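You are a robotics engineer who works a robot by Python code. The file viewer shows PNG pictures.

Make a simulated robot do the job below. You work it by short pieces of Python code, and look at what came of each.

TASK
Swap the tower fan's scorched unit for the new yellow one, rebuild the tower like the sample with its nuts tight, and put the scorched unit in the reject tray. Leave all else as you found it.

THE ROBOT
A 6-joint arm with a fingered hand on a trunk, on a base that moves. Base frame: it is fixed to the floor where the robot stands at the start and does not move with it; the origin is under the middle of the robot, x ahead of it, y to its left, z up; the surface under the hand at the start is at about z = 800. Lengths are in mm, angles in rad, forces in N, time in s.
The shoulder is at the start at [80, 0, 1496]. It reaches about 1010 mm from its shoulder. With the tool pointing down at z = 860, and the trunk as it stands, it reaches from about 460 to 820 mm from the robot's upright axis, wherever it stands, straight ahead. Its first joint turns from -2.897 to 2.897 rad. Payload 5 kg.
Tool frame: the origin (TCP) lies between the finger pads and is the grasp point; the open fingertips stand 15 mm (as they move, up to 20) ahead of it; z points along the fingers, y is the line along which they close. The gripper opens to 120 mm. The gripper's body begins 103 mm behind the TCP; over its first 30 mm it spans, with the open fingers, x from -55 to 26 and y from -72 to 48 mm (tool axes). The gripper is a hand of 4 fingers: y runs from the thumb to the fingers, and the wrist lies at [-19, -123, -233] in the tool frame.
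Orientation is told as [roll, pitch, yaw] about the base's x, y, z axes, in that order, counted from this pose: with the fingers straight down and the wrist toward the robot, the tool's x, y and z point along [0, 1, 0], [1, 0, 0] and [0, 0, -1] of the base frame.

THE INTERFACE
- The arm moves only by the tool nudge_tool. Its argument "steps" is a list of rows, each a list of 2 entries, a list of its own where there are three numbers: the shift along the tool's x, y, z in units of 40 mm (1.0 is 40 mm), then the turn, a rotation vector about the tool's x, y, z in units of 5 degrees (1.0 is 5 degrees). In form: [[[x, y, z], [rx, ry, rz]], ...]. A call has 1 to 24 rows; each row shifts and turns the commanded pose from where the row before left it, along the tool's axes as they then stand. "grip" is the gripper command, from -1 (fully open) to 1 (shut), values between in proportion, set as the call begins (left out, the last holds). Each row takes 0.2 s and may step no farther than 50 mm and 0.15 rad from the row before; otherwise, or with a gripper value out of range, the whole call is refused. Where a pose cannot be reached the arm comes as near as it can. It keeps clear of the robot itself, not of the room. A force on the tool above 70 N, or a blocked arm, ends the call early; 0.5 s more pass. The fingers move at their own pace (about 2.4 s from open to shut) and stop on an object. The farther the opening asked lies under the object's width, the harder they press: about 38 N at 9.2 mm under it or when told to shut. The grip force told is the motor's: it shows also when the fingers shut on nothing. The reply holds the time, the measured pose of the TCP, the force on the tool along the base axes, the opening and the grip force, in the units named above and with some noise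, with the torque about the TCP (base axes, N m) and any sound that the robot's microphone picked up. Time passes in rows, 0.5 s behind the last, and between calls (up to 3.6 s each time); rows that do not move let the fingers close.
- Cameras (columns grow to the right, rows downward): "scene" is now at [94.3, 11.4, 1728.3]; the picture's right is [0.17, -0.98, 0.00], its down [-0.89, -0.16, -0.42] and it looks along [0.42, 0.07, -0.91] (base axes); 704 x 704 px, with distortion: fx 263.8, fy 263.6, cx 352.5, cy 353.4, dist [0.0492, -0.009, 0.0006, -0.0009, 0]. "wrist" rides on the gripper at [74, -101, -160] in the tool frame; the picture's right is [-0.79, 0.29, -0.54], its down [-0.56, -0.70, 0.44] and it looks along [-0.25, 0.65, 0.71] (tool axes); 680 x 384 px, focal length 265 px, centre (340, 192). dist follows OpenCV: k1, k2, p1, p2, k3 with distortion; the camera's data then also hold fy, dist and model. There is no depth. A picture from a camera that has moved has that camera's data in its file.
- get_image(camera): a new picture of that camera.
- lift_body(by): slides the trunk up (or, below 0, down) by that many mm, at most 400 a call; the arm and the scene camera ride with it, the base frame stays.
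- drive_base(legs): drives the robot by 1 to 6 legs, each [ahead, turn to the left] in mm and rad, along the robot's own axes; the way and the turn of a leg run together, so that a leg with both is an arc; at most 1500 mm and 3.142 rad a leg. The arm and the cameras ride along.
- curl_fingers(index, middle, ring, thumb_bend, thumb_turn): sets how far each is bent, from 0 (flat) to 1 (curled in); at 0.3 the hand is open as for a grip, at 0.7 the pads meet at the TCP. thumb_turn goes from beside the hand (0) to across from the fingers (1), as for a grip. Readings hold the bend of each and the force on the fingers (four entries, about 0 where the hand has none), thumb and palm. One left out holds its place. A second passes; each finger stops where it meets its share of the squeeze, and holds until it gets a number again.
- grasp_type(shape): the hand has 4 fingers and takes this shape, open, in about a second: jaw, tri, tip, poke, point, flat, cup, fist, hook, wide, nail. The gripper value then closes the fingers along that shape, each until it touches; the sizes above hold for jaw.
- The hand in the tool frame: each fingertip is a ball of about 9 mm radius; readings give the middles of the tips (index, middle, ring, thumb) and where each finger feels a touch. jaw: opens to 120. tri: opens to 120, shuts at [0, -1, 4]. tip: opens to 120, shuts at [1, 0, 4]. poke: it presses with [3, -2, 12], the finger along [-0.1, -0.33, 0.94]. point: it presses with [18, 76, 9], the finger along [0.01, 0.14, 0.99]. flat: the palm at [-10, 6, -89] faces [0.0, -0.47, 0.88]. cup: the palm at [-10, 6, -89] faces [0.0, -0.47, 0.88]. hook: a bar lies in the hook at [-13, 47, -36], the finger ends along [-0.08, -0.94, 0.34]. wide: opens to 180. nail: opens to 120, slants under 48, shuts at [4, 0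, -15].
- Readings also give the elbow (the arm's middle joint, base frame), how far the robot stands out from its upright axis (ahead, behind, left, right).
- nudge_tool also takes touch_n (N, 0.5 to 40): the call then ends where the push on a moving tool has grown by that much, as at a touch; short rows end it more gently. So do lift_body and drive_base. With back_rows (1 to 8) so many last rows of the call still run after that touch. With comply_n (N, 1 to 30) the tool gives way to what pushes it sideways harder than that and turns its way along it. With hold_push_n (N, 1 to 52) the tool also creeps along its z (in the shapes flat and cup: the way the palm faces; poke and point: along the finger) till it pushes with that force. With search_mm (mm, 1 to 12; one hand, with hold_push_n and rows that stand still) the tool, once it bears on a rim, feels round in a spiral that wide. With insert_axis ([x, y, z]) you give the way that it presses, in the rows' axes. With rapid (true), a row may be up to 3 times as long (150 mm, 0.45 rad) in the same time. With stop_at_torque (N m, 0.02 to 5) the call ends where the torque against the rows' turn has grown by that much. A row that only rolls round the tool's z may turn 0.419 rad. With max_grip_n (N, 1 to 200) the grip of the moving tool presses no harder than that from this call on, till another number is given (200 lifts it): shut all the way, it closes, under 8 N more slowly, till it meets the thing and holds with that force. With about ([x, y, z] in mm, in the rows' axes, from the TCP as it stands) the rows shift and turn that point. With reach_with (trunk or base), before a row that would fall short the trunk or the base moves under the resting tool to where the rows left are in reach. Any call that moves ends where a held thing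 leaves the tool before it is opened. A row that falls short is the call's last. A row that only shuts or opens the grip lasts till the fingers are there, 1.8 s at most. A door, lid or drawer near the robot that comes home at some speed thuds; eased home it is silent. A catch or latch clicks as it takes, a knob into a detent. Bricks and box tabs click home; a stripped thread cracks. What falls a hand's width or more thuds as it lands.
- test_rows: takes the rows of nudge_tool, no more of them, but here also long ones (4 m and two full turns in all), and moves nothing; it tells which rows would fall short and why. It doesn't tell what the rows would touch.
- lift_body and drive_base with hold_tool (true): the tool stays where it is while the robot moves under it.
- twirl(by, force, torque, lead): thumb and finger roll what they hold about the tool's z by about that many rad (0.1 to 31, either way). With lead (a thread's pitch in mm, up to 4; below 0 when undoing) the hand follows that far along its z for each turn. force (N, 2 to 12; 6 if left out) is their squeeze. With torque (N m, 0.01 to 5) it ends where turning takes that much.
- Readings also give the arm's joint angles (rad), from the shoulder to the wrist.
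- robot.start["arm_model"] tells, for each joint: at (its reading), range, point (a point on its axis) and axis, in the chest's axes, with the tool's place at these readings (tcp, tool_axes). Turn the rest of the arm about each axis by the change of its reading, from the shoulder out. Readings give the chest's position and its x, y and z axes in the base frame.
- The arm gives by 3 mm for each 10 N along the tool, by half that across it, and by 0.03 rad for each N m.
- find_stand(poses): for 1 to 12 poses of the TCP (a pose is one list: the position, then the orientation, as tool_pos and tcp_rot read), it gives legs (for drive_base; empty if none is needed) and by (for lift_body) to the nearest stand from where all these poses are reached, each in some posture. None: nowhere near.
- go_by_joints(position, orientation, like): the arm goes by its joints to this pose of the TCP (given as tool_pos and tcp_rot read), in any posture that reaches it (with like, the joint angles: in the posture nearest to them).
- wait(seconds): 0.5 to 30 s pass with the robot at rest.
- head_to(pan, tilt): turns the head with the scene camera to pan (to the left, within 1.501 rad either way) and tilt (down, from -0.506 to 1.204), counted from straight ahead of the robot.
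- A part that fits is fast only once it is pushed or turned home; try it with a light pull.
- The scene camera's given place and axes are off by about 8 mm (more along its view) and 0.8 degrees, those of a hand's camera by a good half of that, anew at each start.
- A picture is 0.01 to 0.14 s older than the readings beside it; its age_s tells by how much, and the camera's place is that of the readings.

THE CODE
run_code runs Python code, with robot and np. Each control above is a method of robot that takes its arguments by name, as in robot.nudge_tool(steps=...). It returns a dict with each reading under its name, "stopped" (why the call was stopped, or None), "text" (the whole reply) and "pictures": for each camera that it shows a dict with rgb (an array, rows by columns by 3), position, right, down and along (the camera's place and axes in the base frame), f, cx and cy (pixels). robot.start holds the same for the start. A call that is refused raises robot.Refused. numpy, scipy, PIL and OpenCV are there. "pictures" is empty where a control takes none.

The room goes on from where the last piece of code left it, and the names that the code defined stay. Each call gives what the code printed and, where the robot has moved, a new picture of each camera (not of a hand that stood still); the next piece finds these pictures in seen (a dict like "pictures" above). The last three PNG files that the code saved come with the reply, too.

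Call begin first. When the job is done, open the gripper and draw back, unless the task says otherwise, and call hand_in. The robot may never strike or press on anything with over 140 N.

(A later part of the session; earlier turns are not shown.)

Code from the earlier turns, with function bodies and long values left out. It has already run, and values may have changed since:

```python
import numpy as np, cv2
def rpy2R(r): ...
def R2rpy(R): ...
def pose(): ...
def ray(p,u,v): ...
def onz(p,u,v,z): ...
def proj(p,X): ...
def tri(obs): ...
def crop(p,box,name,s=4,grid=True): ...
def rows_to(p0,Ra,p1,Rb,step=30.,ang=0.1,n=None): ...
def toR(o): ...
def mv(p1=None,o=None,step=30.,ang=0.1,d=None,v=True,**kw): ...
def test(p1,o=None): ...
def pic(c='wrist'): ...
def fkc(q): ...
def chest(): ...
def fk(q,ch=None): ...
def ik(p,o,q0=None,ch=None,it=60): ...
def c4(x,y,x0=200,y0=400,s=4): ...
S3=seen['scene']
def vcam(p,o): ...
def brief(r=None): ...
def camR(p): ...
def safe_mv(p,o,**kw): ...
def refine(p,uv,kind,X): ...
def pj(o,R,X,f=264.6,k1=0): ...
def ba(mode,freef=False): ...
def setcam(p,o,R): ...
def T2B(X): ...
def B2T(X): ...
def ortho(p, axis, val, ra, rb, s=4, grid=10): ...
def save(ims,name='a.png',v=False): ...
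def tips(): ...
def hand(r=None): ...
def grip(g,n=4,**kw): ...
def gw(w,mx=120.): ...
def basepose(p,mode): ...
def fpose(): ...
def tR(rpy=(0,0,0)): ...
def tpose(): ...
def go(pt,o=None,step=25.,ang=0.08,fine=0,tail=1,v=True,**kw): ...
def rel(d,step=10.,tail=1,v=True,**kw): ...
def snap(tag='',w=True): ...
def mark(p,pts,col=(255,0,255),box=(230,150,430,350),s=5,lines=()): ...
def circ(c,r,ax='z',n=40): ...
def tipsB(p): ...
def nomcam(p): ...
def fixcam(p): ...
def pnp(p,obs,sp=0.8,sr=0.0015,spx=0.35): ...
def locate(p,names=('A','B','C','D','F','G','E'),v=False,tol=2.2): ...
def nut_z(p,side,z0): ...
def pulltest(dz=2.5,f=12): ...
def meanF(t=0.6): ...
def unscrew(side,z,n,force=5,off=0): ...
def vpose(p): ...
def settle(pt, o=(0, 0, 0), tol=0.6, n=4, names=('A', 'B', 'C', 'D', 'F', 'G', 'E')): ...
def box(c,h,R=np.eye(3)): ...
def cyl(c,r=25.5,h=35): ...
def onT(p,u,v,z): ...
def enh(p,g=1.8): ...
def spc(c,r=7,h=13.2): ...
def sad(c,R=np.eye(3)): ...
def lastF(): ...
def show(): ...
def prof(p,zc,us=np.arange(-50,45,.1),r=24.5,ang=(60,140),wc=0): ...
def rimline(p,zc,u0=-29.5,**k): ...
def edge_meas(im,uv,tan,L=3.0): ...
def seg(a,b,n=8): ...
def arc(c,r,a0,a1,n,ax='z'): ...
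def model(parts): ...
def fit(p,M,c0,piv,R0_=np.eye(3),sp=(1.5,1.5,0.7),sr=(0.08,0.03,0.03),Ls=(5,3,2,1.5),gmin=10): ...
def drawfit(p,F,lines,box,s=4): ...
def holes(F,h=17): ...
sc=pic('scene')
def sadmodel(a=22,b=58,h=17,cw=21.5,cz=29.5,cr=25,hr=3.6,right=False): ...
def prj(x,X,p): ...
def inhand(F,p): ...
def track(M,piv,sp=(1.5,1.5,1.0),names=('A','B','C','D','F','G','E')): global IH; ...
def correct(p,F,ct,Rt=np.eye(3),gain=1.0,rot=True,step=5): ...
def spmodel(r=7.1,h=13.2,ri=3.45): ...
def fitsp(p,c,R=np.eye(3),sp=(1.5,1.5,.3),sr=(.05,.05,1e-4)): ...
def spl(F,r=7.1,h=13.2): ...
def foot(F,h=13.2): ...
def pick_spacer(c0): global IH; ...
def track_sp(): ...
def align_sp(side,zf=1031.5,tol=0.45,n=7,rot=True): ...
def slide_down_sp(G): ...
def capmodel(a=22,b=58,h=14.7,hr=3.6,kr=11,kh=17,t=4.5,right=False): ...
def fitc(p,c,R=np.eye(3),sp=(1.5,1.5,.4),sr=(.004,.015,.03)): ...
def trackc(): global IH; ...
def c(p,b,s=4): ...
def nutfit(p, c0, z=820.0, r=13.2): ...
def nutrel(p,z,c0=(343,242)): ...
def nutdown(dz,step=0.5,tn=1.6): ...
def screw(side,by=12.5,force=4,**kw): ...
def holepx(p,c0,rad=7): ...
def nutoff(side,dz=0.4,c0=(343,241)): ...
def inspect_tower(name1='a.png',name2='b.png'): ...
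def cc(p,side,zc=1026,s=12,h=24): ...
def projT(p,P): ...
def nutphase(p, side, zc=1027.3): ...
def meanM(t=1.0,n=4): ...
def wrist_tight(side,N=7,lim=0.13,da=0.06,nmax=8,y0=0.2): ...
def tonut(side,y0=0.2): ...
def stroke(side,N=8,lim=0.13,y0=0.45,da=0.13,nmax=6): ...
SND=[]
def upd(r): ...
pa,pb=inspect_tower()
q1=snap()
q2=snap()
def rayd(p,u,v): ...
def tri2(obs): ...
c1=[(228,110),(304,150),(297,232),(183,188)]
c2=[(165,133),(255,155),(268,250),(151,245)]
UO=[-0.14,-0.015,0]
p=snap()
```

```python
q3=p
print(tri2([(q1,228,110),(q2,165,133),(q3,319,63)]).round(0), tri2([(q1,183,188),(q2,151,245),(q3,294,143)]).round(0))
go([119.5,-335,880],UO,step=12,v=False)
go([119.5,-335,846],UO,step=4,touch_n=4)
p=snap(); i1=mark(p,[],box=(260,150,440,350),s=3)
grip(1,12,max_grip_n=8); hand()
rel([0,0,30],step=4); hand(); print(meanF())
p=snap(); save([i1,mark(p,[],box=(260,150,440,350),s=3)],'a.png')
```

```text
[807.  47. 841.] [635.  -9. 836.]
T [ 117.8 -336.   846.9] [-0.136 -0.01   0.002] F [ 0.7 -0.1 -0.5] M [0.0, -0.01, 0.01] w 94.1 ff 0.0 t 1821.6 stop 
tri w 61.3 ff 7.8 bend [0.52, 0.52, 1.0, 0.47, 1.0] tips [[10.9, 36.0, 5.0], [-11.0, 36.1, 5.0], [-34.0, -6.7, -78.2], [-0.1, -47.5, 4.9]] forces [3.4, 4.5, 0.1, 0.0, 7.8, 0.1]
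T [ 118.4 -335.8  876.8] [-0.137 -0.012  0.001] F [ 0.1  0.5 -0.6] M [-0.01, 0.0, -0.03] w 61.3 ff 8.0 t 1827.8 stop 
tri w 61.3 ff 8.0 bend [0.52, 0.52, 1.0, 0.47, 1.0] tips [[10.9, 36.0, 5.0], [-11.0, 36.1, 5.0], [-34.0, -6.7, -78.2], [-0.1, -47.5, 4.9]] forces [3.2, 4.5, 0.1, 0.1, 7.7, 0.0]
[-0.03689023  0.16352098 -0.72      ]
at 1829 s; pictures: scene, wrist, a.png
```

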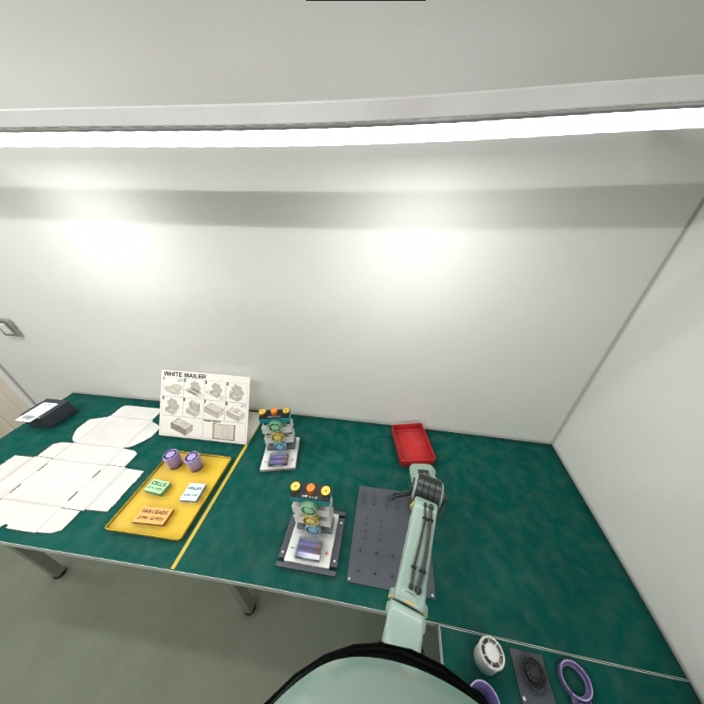

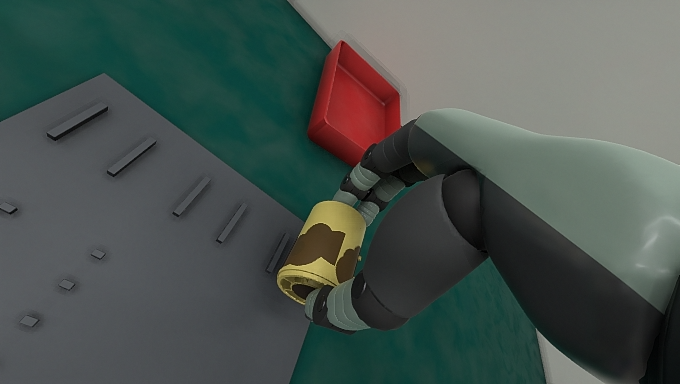

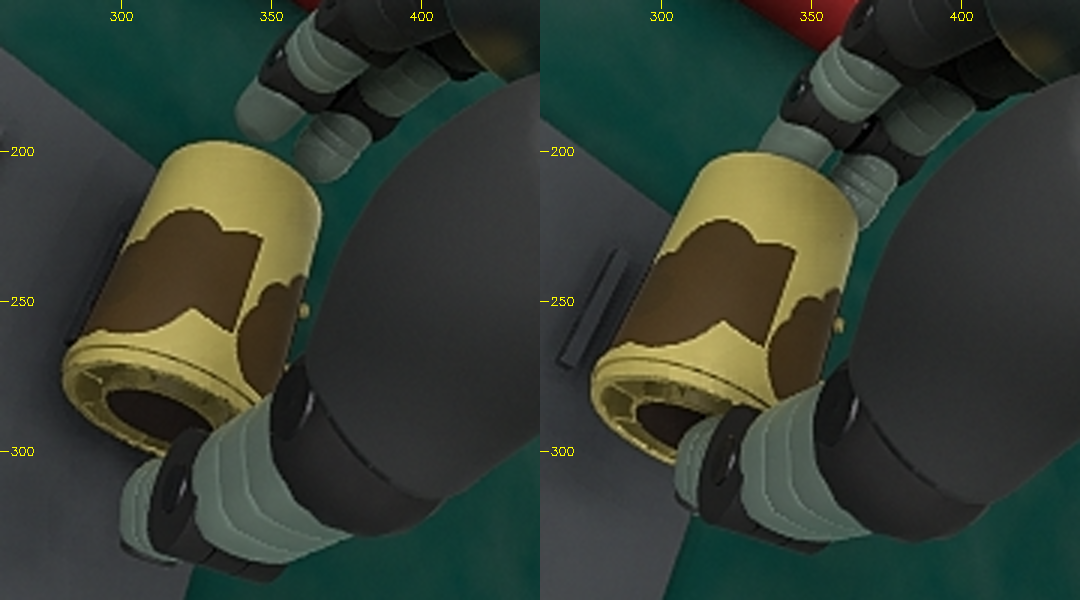

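```python
go([110,-335,950],UO,step=12)
r=upd(robot.drive_base(legs=[[150,0]]))
print(r['stopped'], [l for l in r['text'].split('\n') if l.startswith(('robot','tool_pos','width'))])
show()
p=snap()
TC=B2T([740,-47,805]); print(TC)
cs=[[807,47,840],[858,-83,840],[683,-141,840],[635,-9,840]]
save([mark(p,[np.array(c_,float) for c_ in cs]+[np.array([740,-47,806.])],box=(140,20,480,340),s=3)],'a.png')
```

```text
T [ 109.8 -335.9  950. ] [-0.137 -0.015 -0.007] F [-0.2 -0.4 -1. ] M [0.01, 0.01, 0.0] w 61.3 ff 8.3 t 1830.7 stop 
None ['tool_pos: [638.4, -75.0, 948.8]', 'width: 61.3', 'robot x, y, heading: [-12.6, -2.2, 0.002]']
T [ 265.3 -348.7  948.5] [-0.136 -0.01  -0.008] F [-0.1 -0.1 -0.9] M [-0.04, 0.0, -0.06] w 61.3 ff 8.4 t 1832.5 stop 
[ 368.294981   -327.67362873  805.        ]
at 1833 s; pictures: scene, wrist, a.png
```

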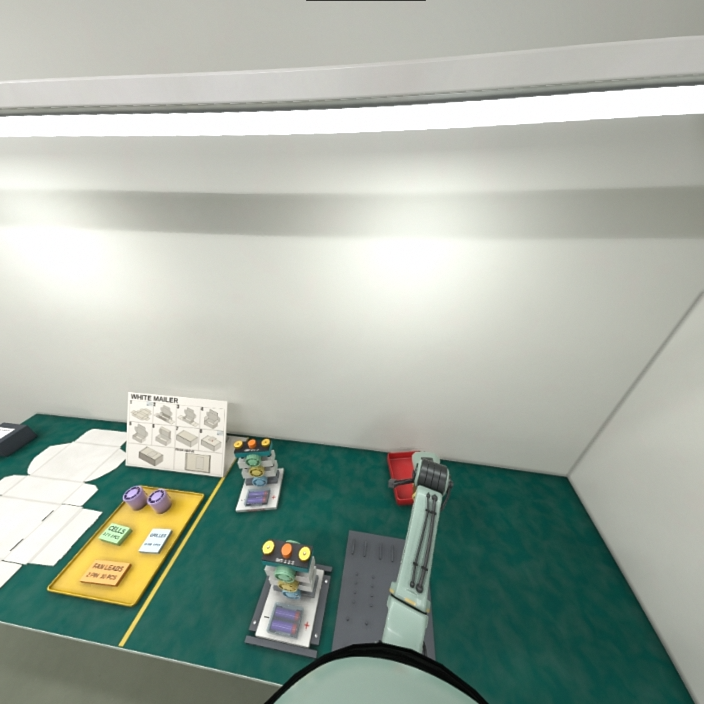

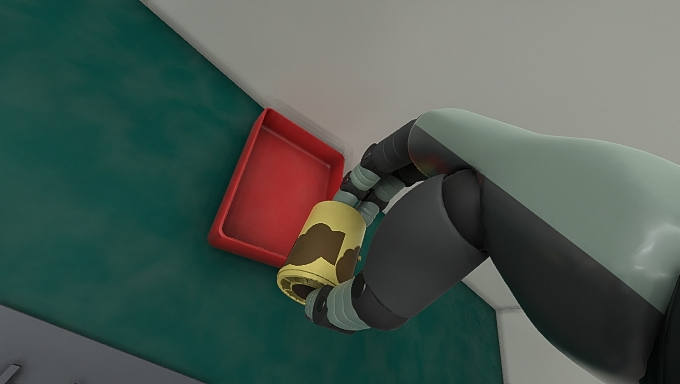

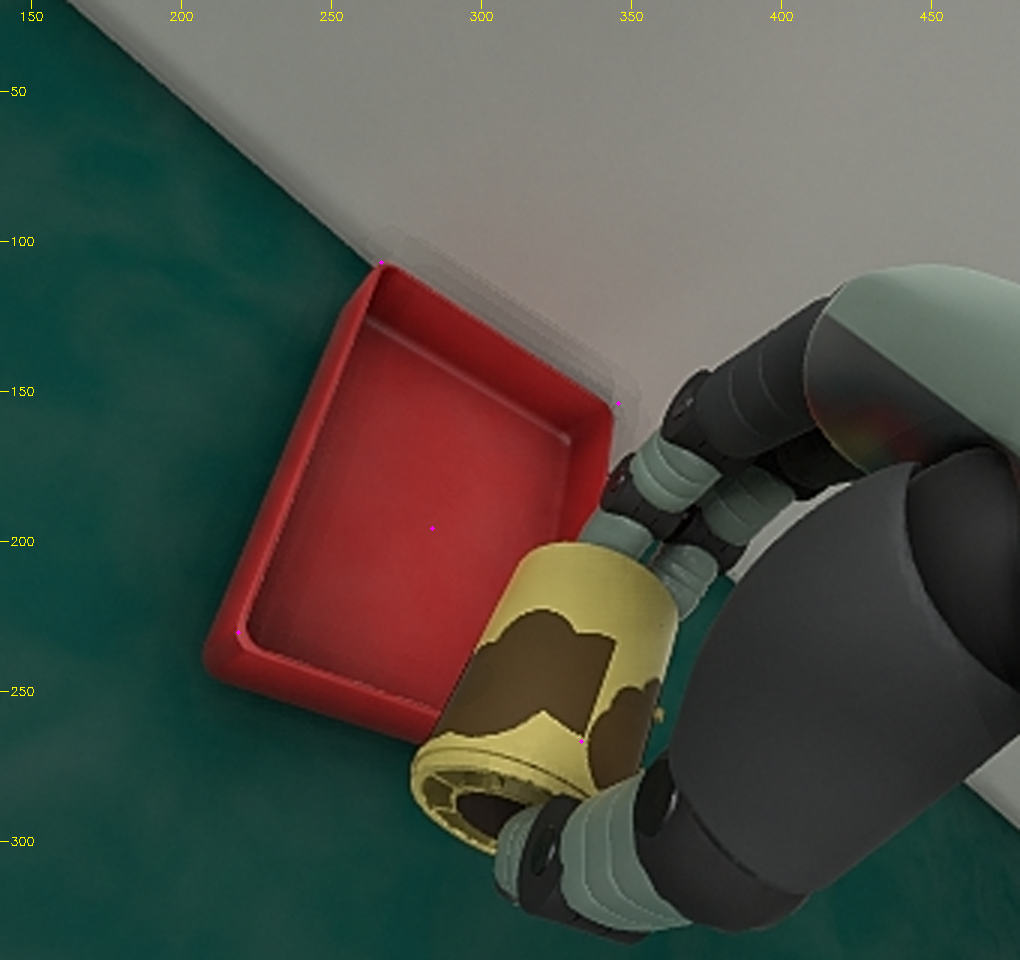

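```python
for uv in [(170,25),(230,79),(255,102)]:
    print(T2B(onT(p,*uv,802)).round(0))
TC=B2T([737,-48,805]); UO2=[-0.14,-0.015,0.2]
go([TC[0],TC[1],930],UO2,step=15)
p=snap()
save([mark(p,[np.array(c_,float) for c_ in cs]+[np.array([737,-48,806.])],box=(140,60,480,380),s=3)],'a.png')
```

```text
[832. 205. 802.]
[837. 112. 802.]
[838.  68. 802.]
T [ 364.7 -328.5  932.7] [-0.145 -0.021  0.2  ] F [-0.3  0.  -0.4] M [0.01, 0.01, -0.02] w 61.3 ff 7.7 t 1835.0 stop
at 1836 s; pictures: scene, wrist, a.png
```

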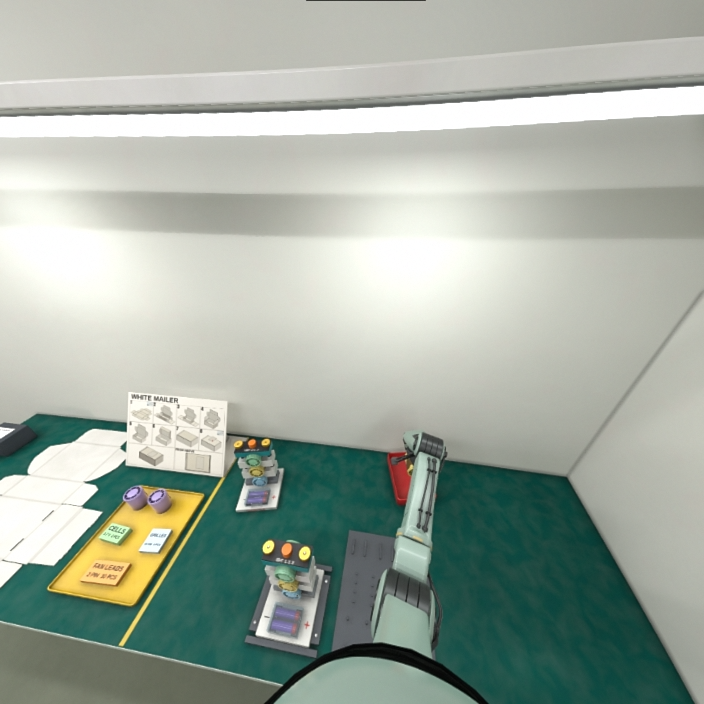

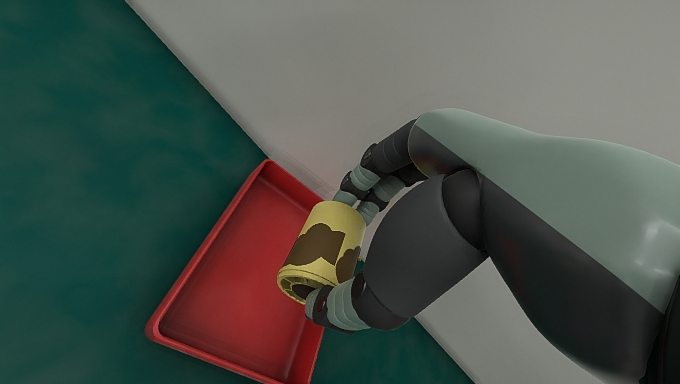

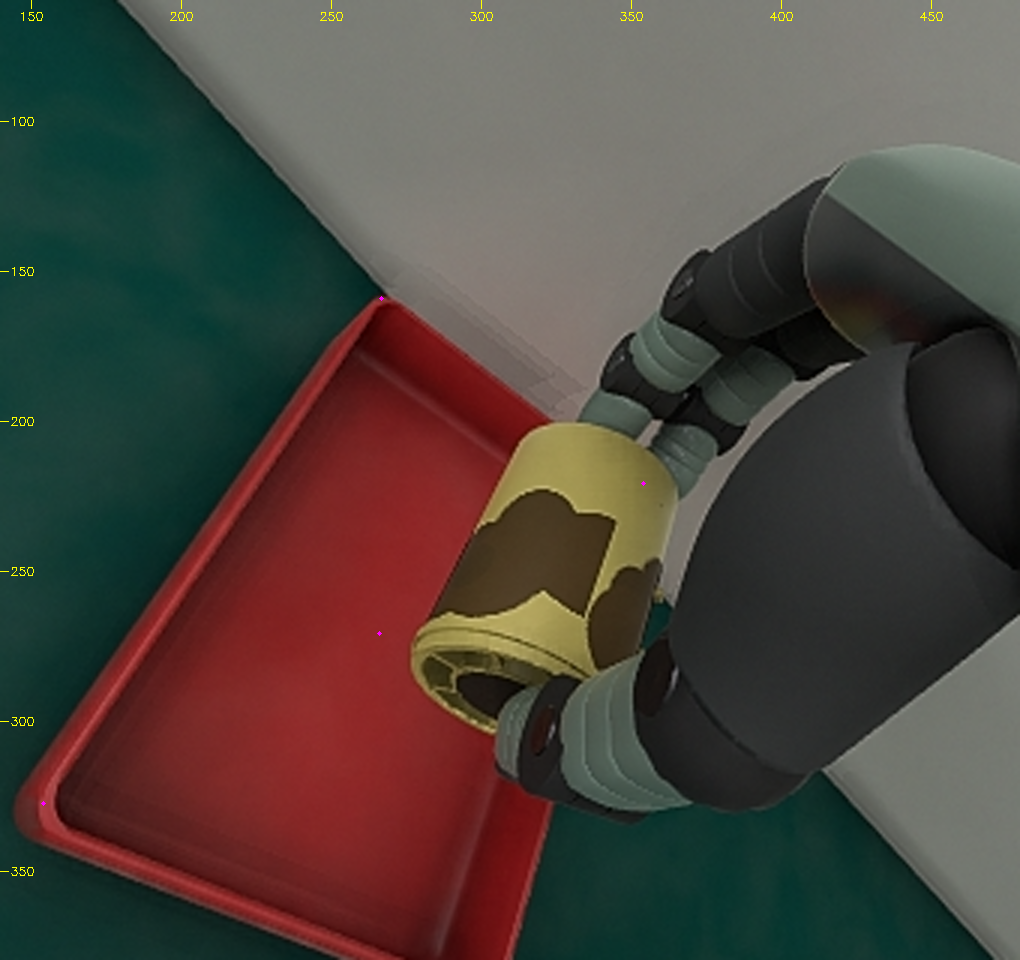

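```python
TC=B2T([734,-48,805])
go([TC[0],TC[1],875],UO2,step=6,touch_n=4)
r=rel([0,0,-36],step=1.5,touch_n=2.5,tail=0); print(meanF()); hand()
p=snap()
```

```text
T [ 361.4 -328.1  874.6] [-0.137 -0.011  0.201] F [-0.2  0.3 -1. ] M [0.01, -0.04, 0.01] w 62.5 ff 7.8 t 1838.2 stop 
T [ 363.9 -329.1  848.9] [-0.139 -0.013  0.2  ] F [-0.2 -0.4  0.5] M [0.0, 0.03, -0.01] w 63.4 ff 7.5 t 1843.0 stop stopped in row 21: the force on the tool changed b
[-0.09720919  0.40920701  0.94      ]
tri w 63.4 ff 7.9 bend [0.52, 0.52, 1.0, 0.46, 1.0] tips [[10.9, 36.0, 5.0], [-11.0, 36.1, 5.0], [-33.6, -4.7, -78.1], [0.4, -47.2, 3.9]] forces [3.7, 4.5, 0.0, 0.0, 8.1, 0.0]
at 1844 s; pictures: scene, wrist
```

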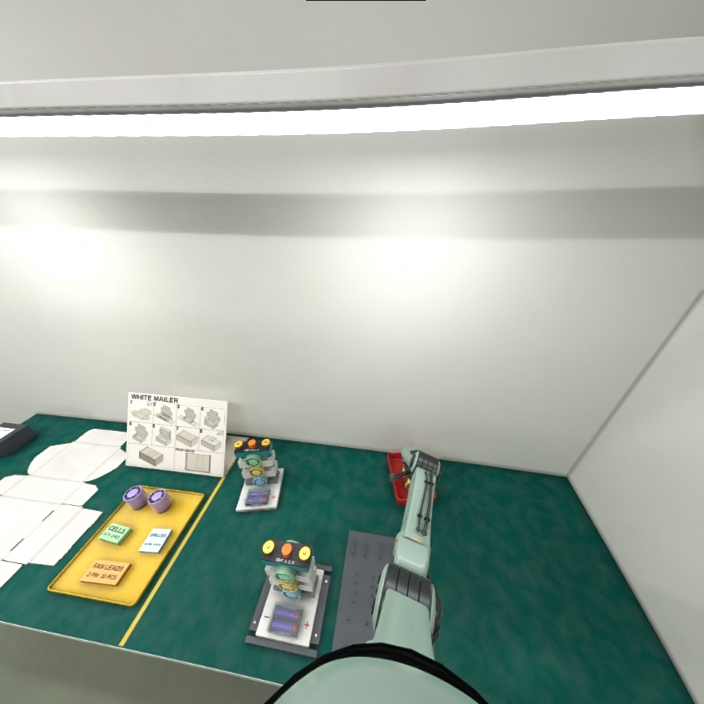

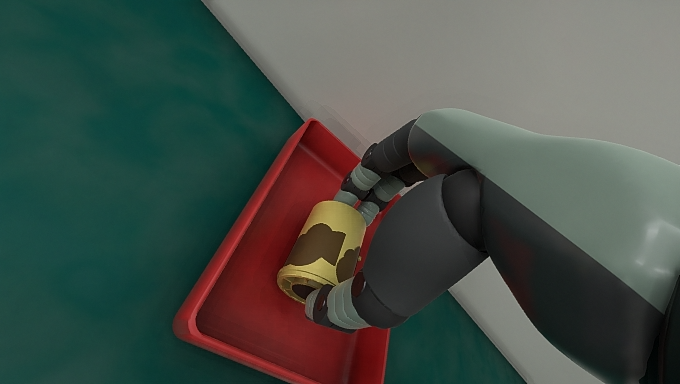

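```python
grip(gw(86),6); hand(); show()
rel([0,0,40],step=4,touch_n=4)
rel([-10,0,60],step=12)
go([250,-380,1000],[0,-0.25,-0.2])
p=snap(); save([mark(p,[np.array(c_,float) for c_ in cs],box=(100,80,380,340),s=3)],'a.png'); print(SND)
```

```text
tri w 88.5 ff 0.2 bend [0.42, 0.41, 0.95, 0.39, 0.99] tips [[10.6, 50.3, 5.4], [-10.8, 51.6, 4.4], [-33.6, -8.9, -66.0], [0.1, -54.1, 3.9]] forces [0.0, 0.0, 0.0, 0.1, 0.0, 0.0]
T [ 363.  -328.5  847.2] [-0.137 -0.013  0.199] F [-0.1  0.2  0.3] M [0.01, -0.01, -0.01] w 88.5 ff 0.2 t 1846.8 stop 
T [ 363.3 -327.2  887.8] [-0.137 -0.015  0.2  ] F [ 1.1  0.3 -0.3] M [-0.03, -0.02, 0.03] w 88.5 ff 0.0 t 1849.2 stop 
T [ 353.1 -327.3  948.3] [-0.137 -0.015  0.199] F [-0.9 -0.4 -0.2] M [-0.01, 0.01, -0.01] w 88.5 ff 0.0 t 1850.9 stop 
T [ 251.  -380.7 1000.3] [-0.003 -0.247 -0.193] F [ 0.4 -0.4 -0.8] M [0.01, 0.0, 0.0] w 88.2 ff 0.1 t 1852.7 stop 
[]
at 1853 s; pictures: scene, wrist, a.png
```

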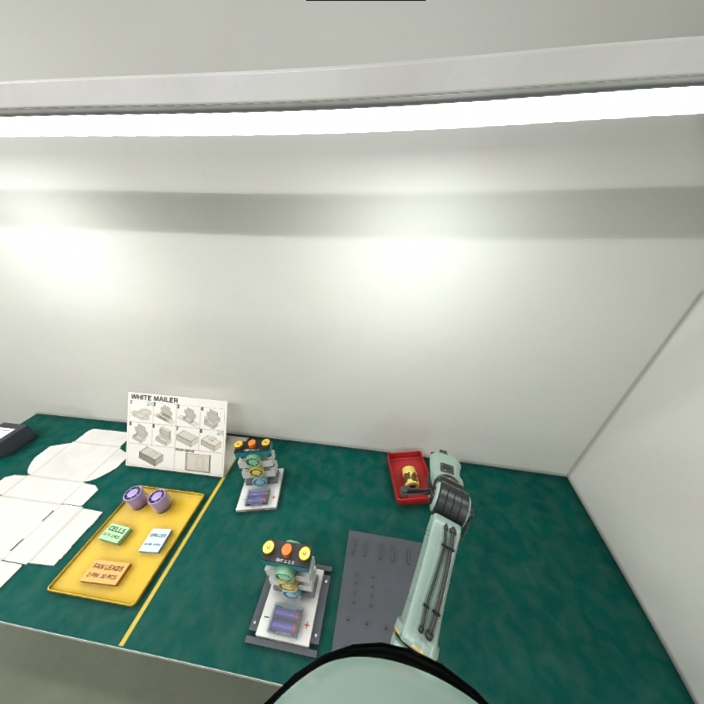

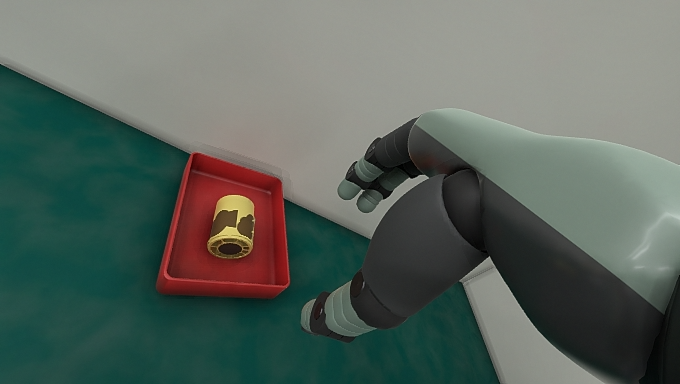

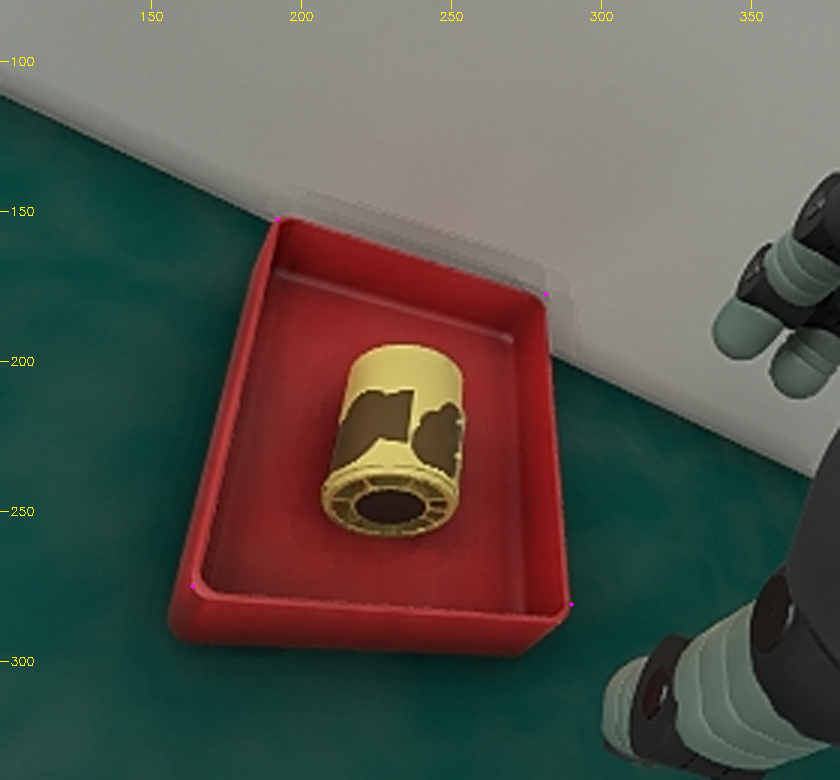

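```python
go([230,-360,1090],[0,-0.2,0],v=False)
r=upd(robot.drive_base(legs=[[-155,0]])); print(r['stopped'])
go([-20,-150,1100],[0,-0.2,0.2],v=False)
go([-77.5,-95.8,1085],[0,-0.35,0.15])
pf=snap()
go([-40,-200,1120],[0,-0.2,0.1],v=False)
go([0,-420,1100],[0,0,0])
upd(robot.grasp_type(shape='jaw')); grip(-1,4)
meanF(2.0)
sc=pic('scene')
save([cv2.resize(pf['rgb'][0:384,60:360],None,fx=3,fy=3,interpolation=cv2.INTER_CUBIC)],'a.png')
def cs_(q): return cv2.resize(q['rgb'][350:704,0:640],None,fx=2,fy=2,interpolation=cv2.INTER_CUBIC)
save([np.vstack([cs_(S3),cs_(sc)])],'b.png'); print(SND)
```

```text
None
T [ -63.2 -107.4 1087. ] [-0.006 -0.307  0.164] F [-0.7 -0.3  0.1] M [0.03, -0.02, -0.01] w 88.2 ff 0.0 t 1859.3 stop 
   >> out of reach, approached as far as the arm can: row 4 (row 4: the arm would meet the robot's body; short by 21.0 mm and 0.035 rad)
Traceback (most recent call last):
  File "code162", line 4, in <module>
    go([-77.5,-95.8,1085],[0,-0.35,0.15])
    ~~^^^^^^^^^^^^^^^^^^^^^^^^^^^^^^^^^^^
  File "code25", line 27, in go
    show(); raise RuntimeError('stopped')
            ^^^^^^^^^^^^^^^^^^^^^^^^^^^^^
RuntimeError: stopped
at 1859 s; pictures: scene, wrist
```

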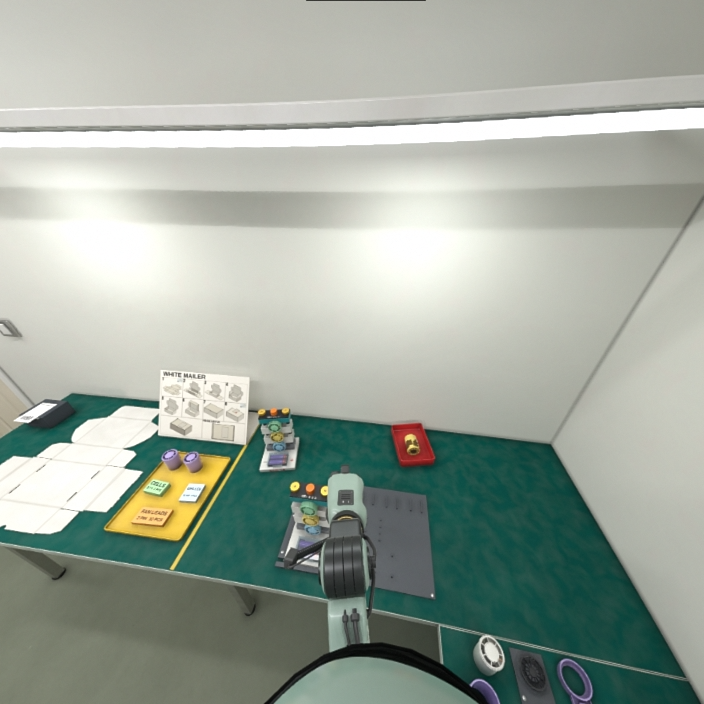

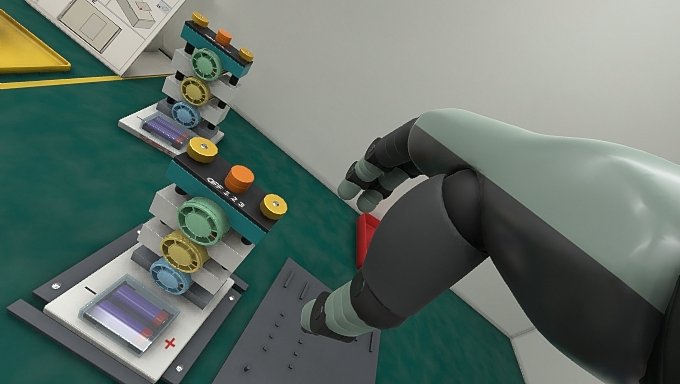

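```python
pf=snap()
go([-10,-200,1120],[0,-0.15,0.1],v=False)
go([20,-440,1100],[0,0,0])
upd(robot.grasp_type(shape='jaw')); grip(-1,4)
meanF(2.0); show()
sc=pic('scene')
save([cv2.resize(pf['rgb'][0:384,20:320],None,fx=3,fy=3,interpolation=cv2.INTER_CUBIC)],'a.png')
def cs_(q): return cv2.resize(q['rgb'][350:704,0:640],None,fx=2,fy=2,interpolation=cv2.INTER_CUBIC)
save([np.vstack([cs_(S3),cs_(sc)])],'b.png'); print(SND)
```

```text
T [  22.5 -441.1 1098.3] [ 0.005 -0.001  0.003] F [ 0.7 -0.4  0.6] M [0.01, -0.03, 0.0] w 88.2 ff 0.1 t 1863.9 stop 
T [  22.3 -439.8 1097.4] [ 0.004 -0.002  0.003] F [0.  0.1 0.1] M [0.01, -0.01, -0.03] w 113.3 ff 0.2 t 1867.8 stop 
[]
at 1868 s; pictures: scene, wrist, a.png, b.png
```

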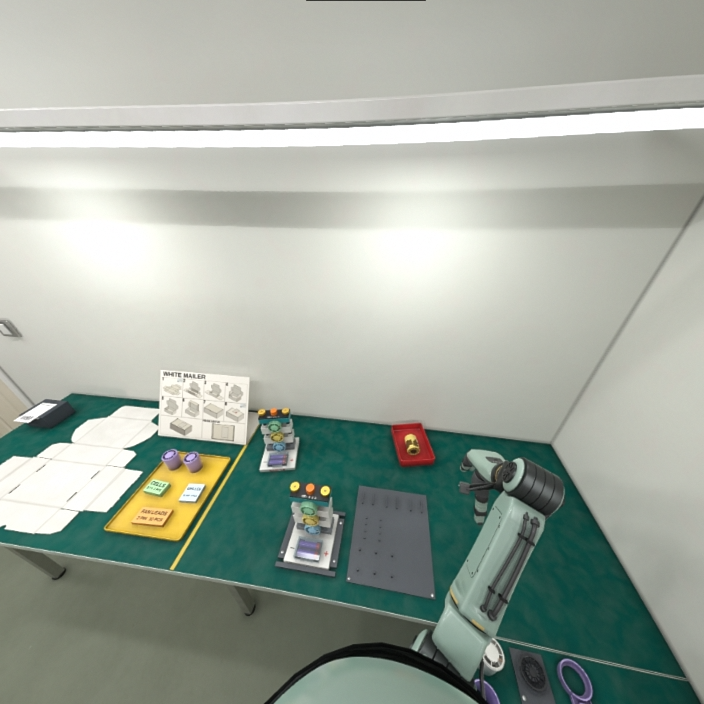

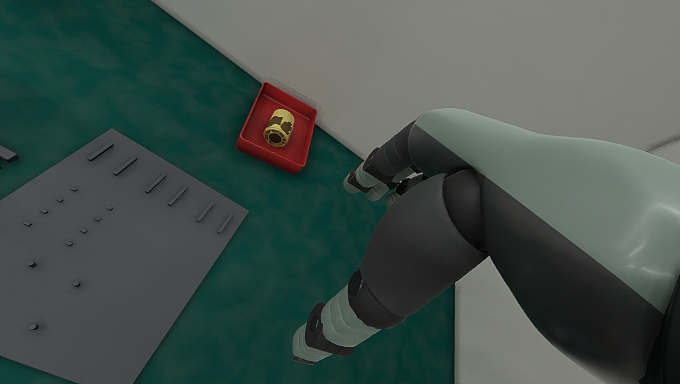

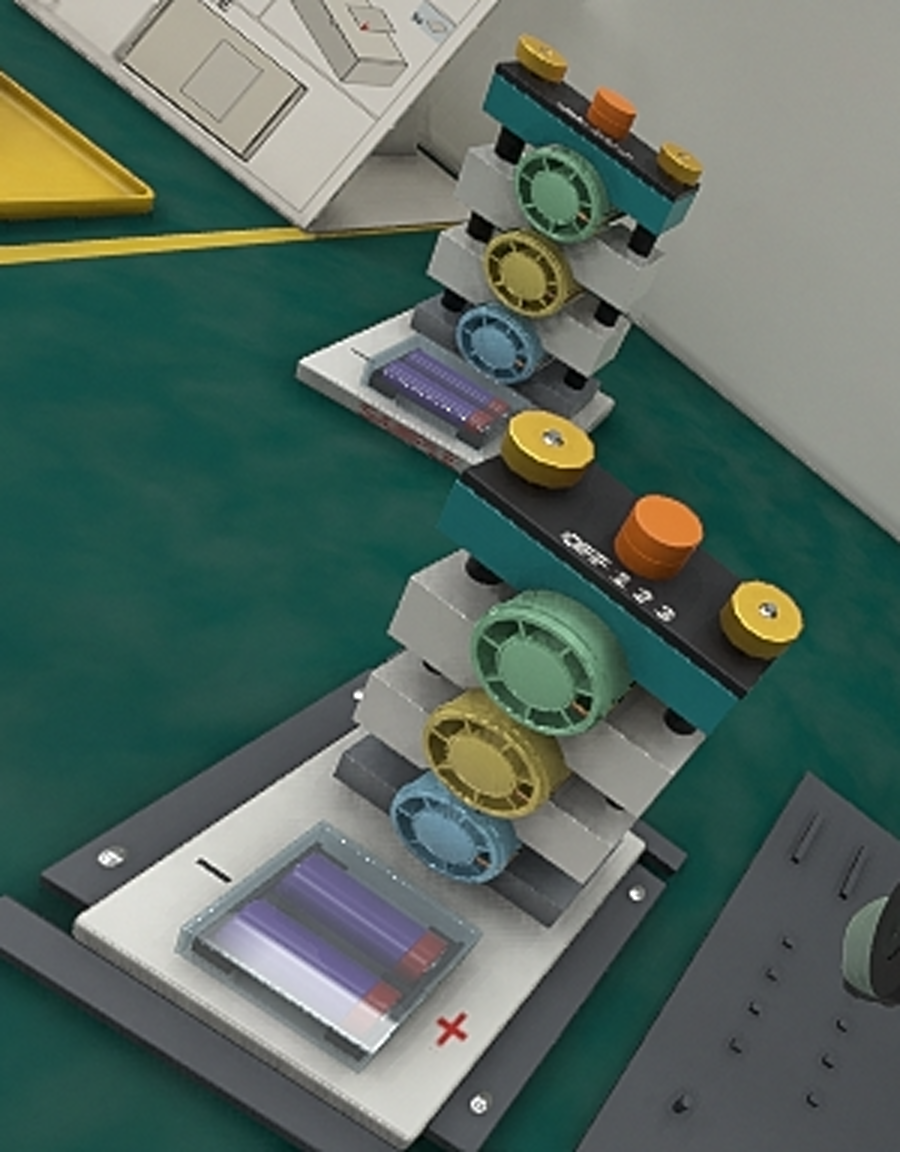

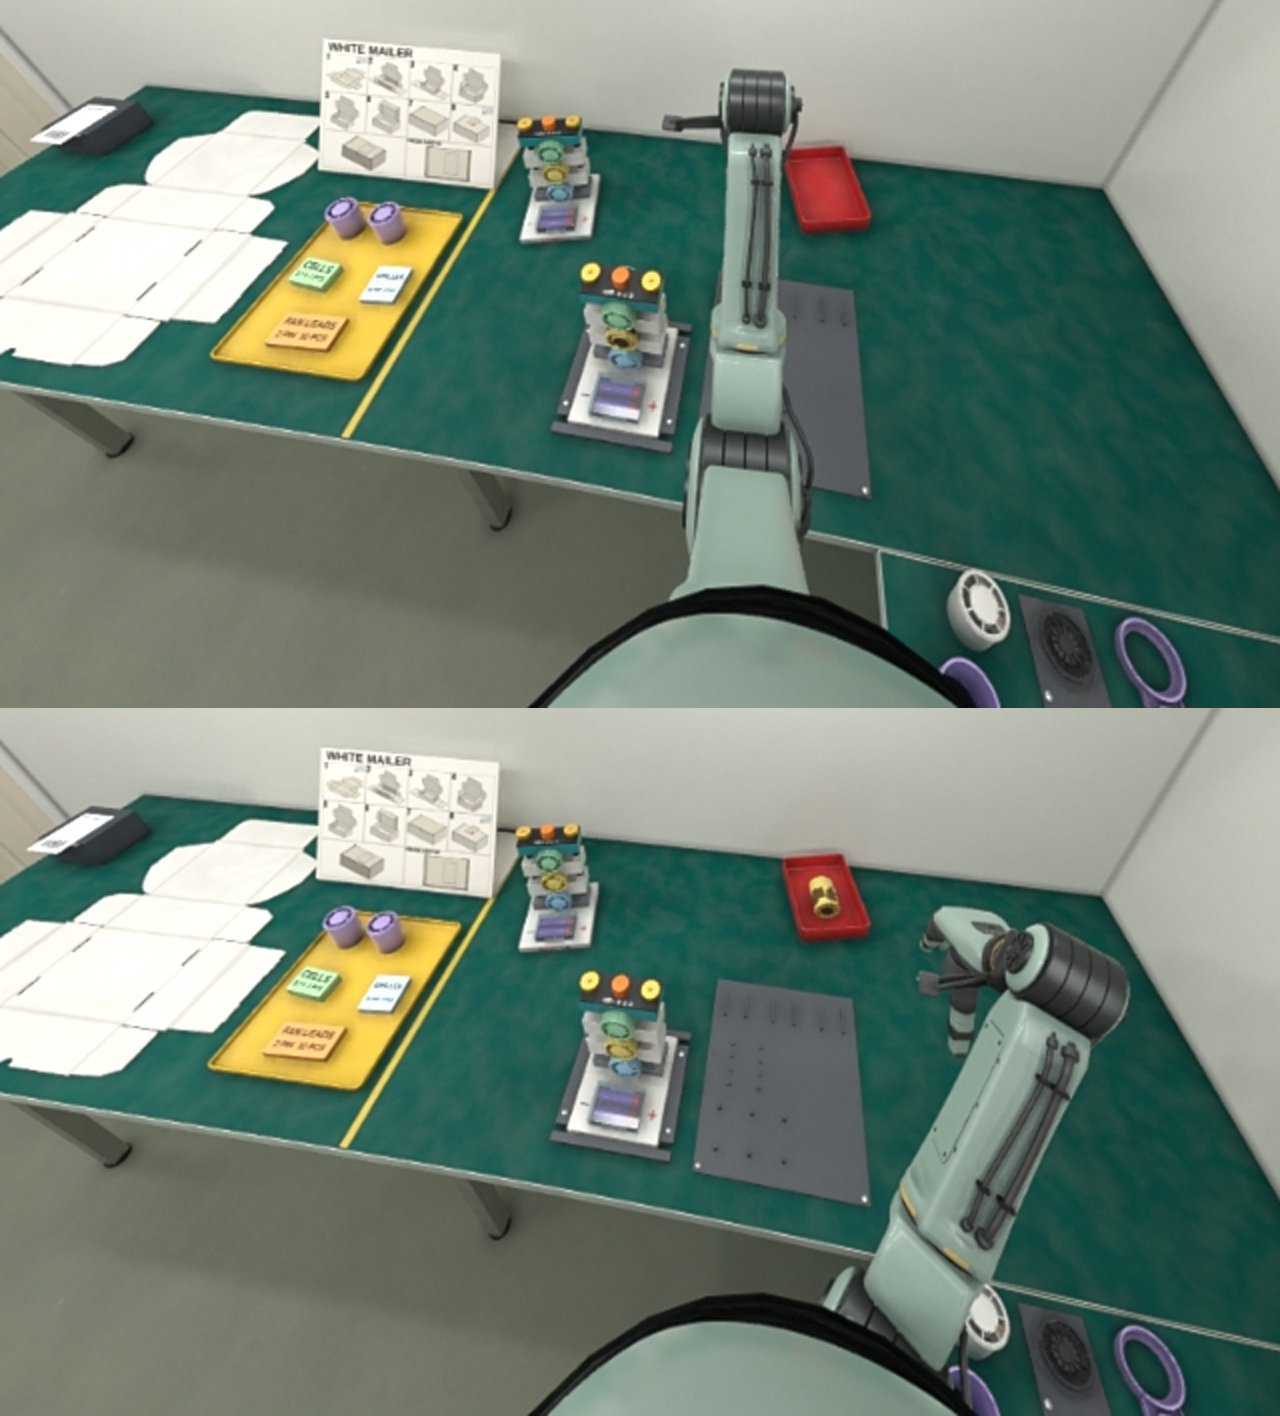

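Request:
hand_in()

```text
Handed in.
```

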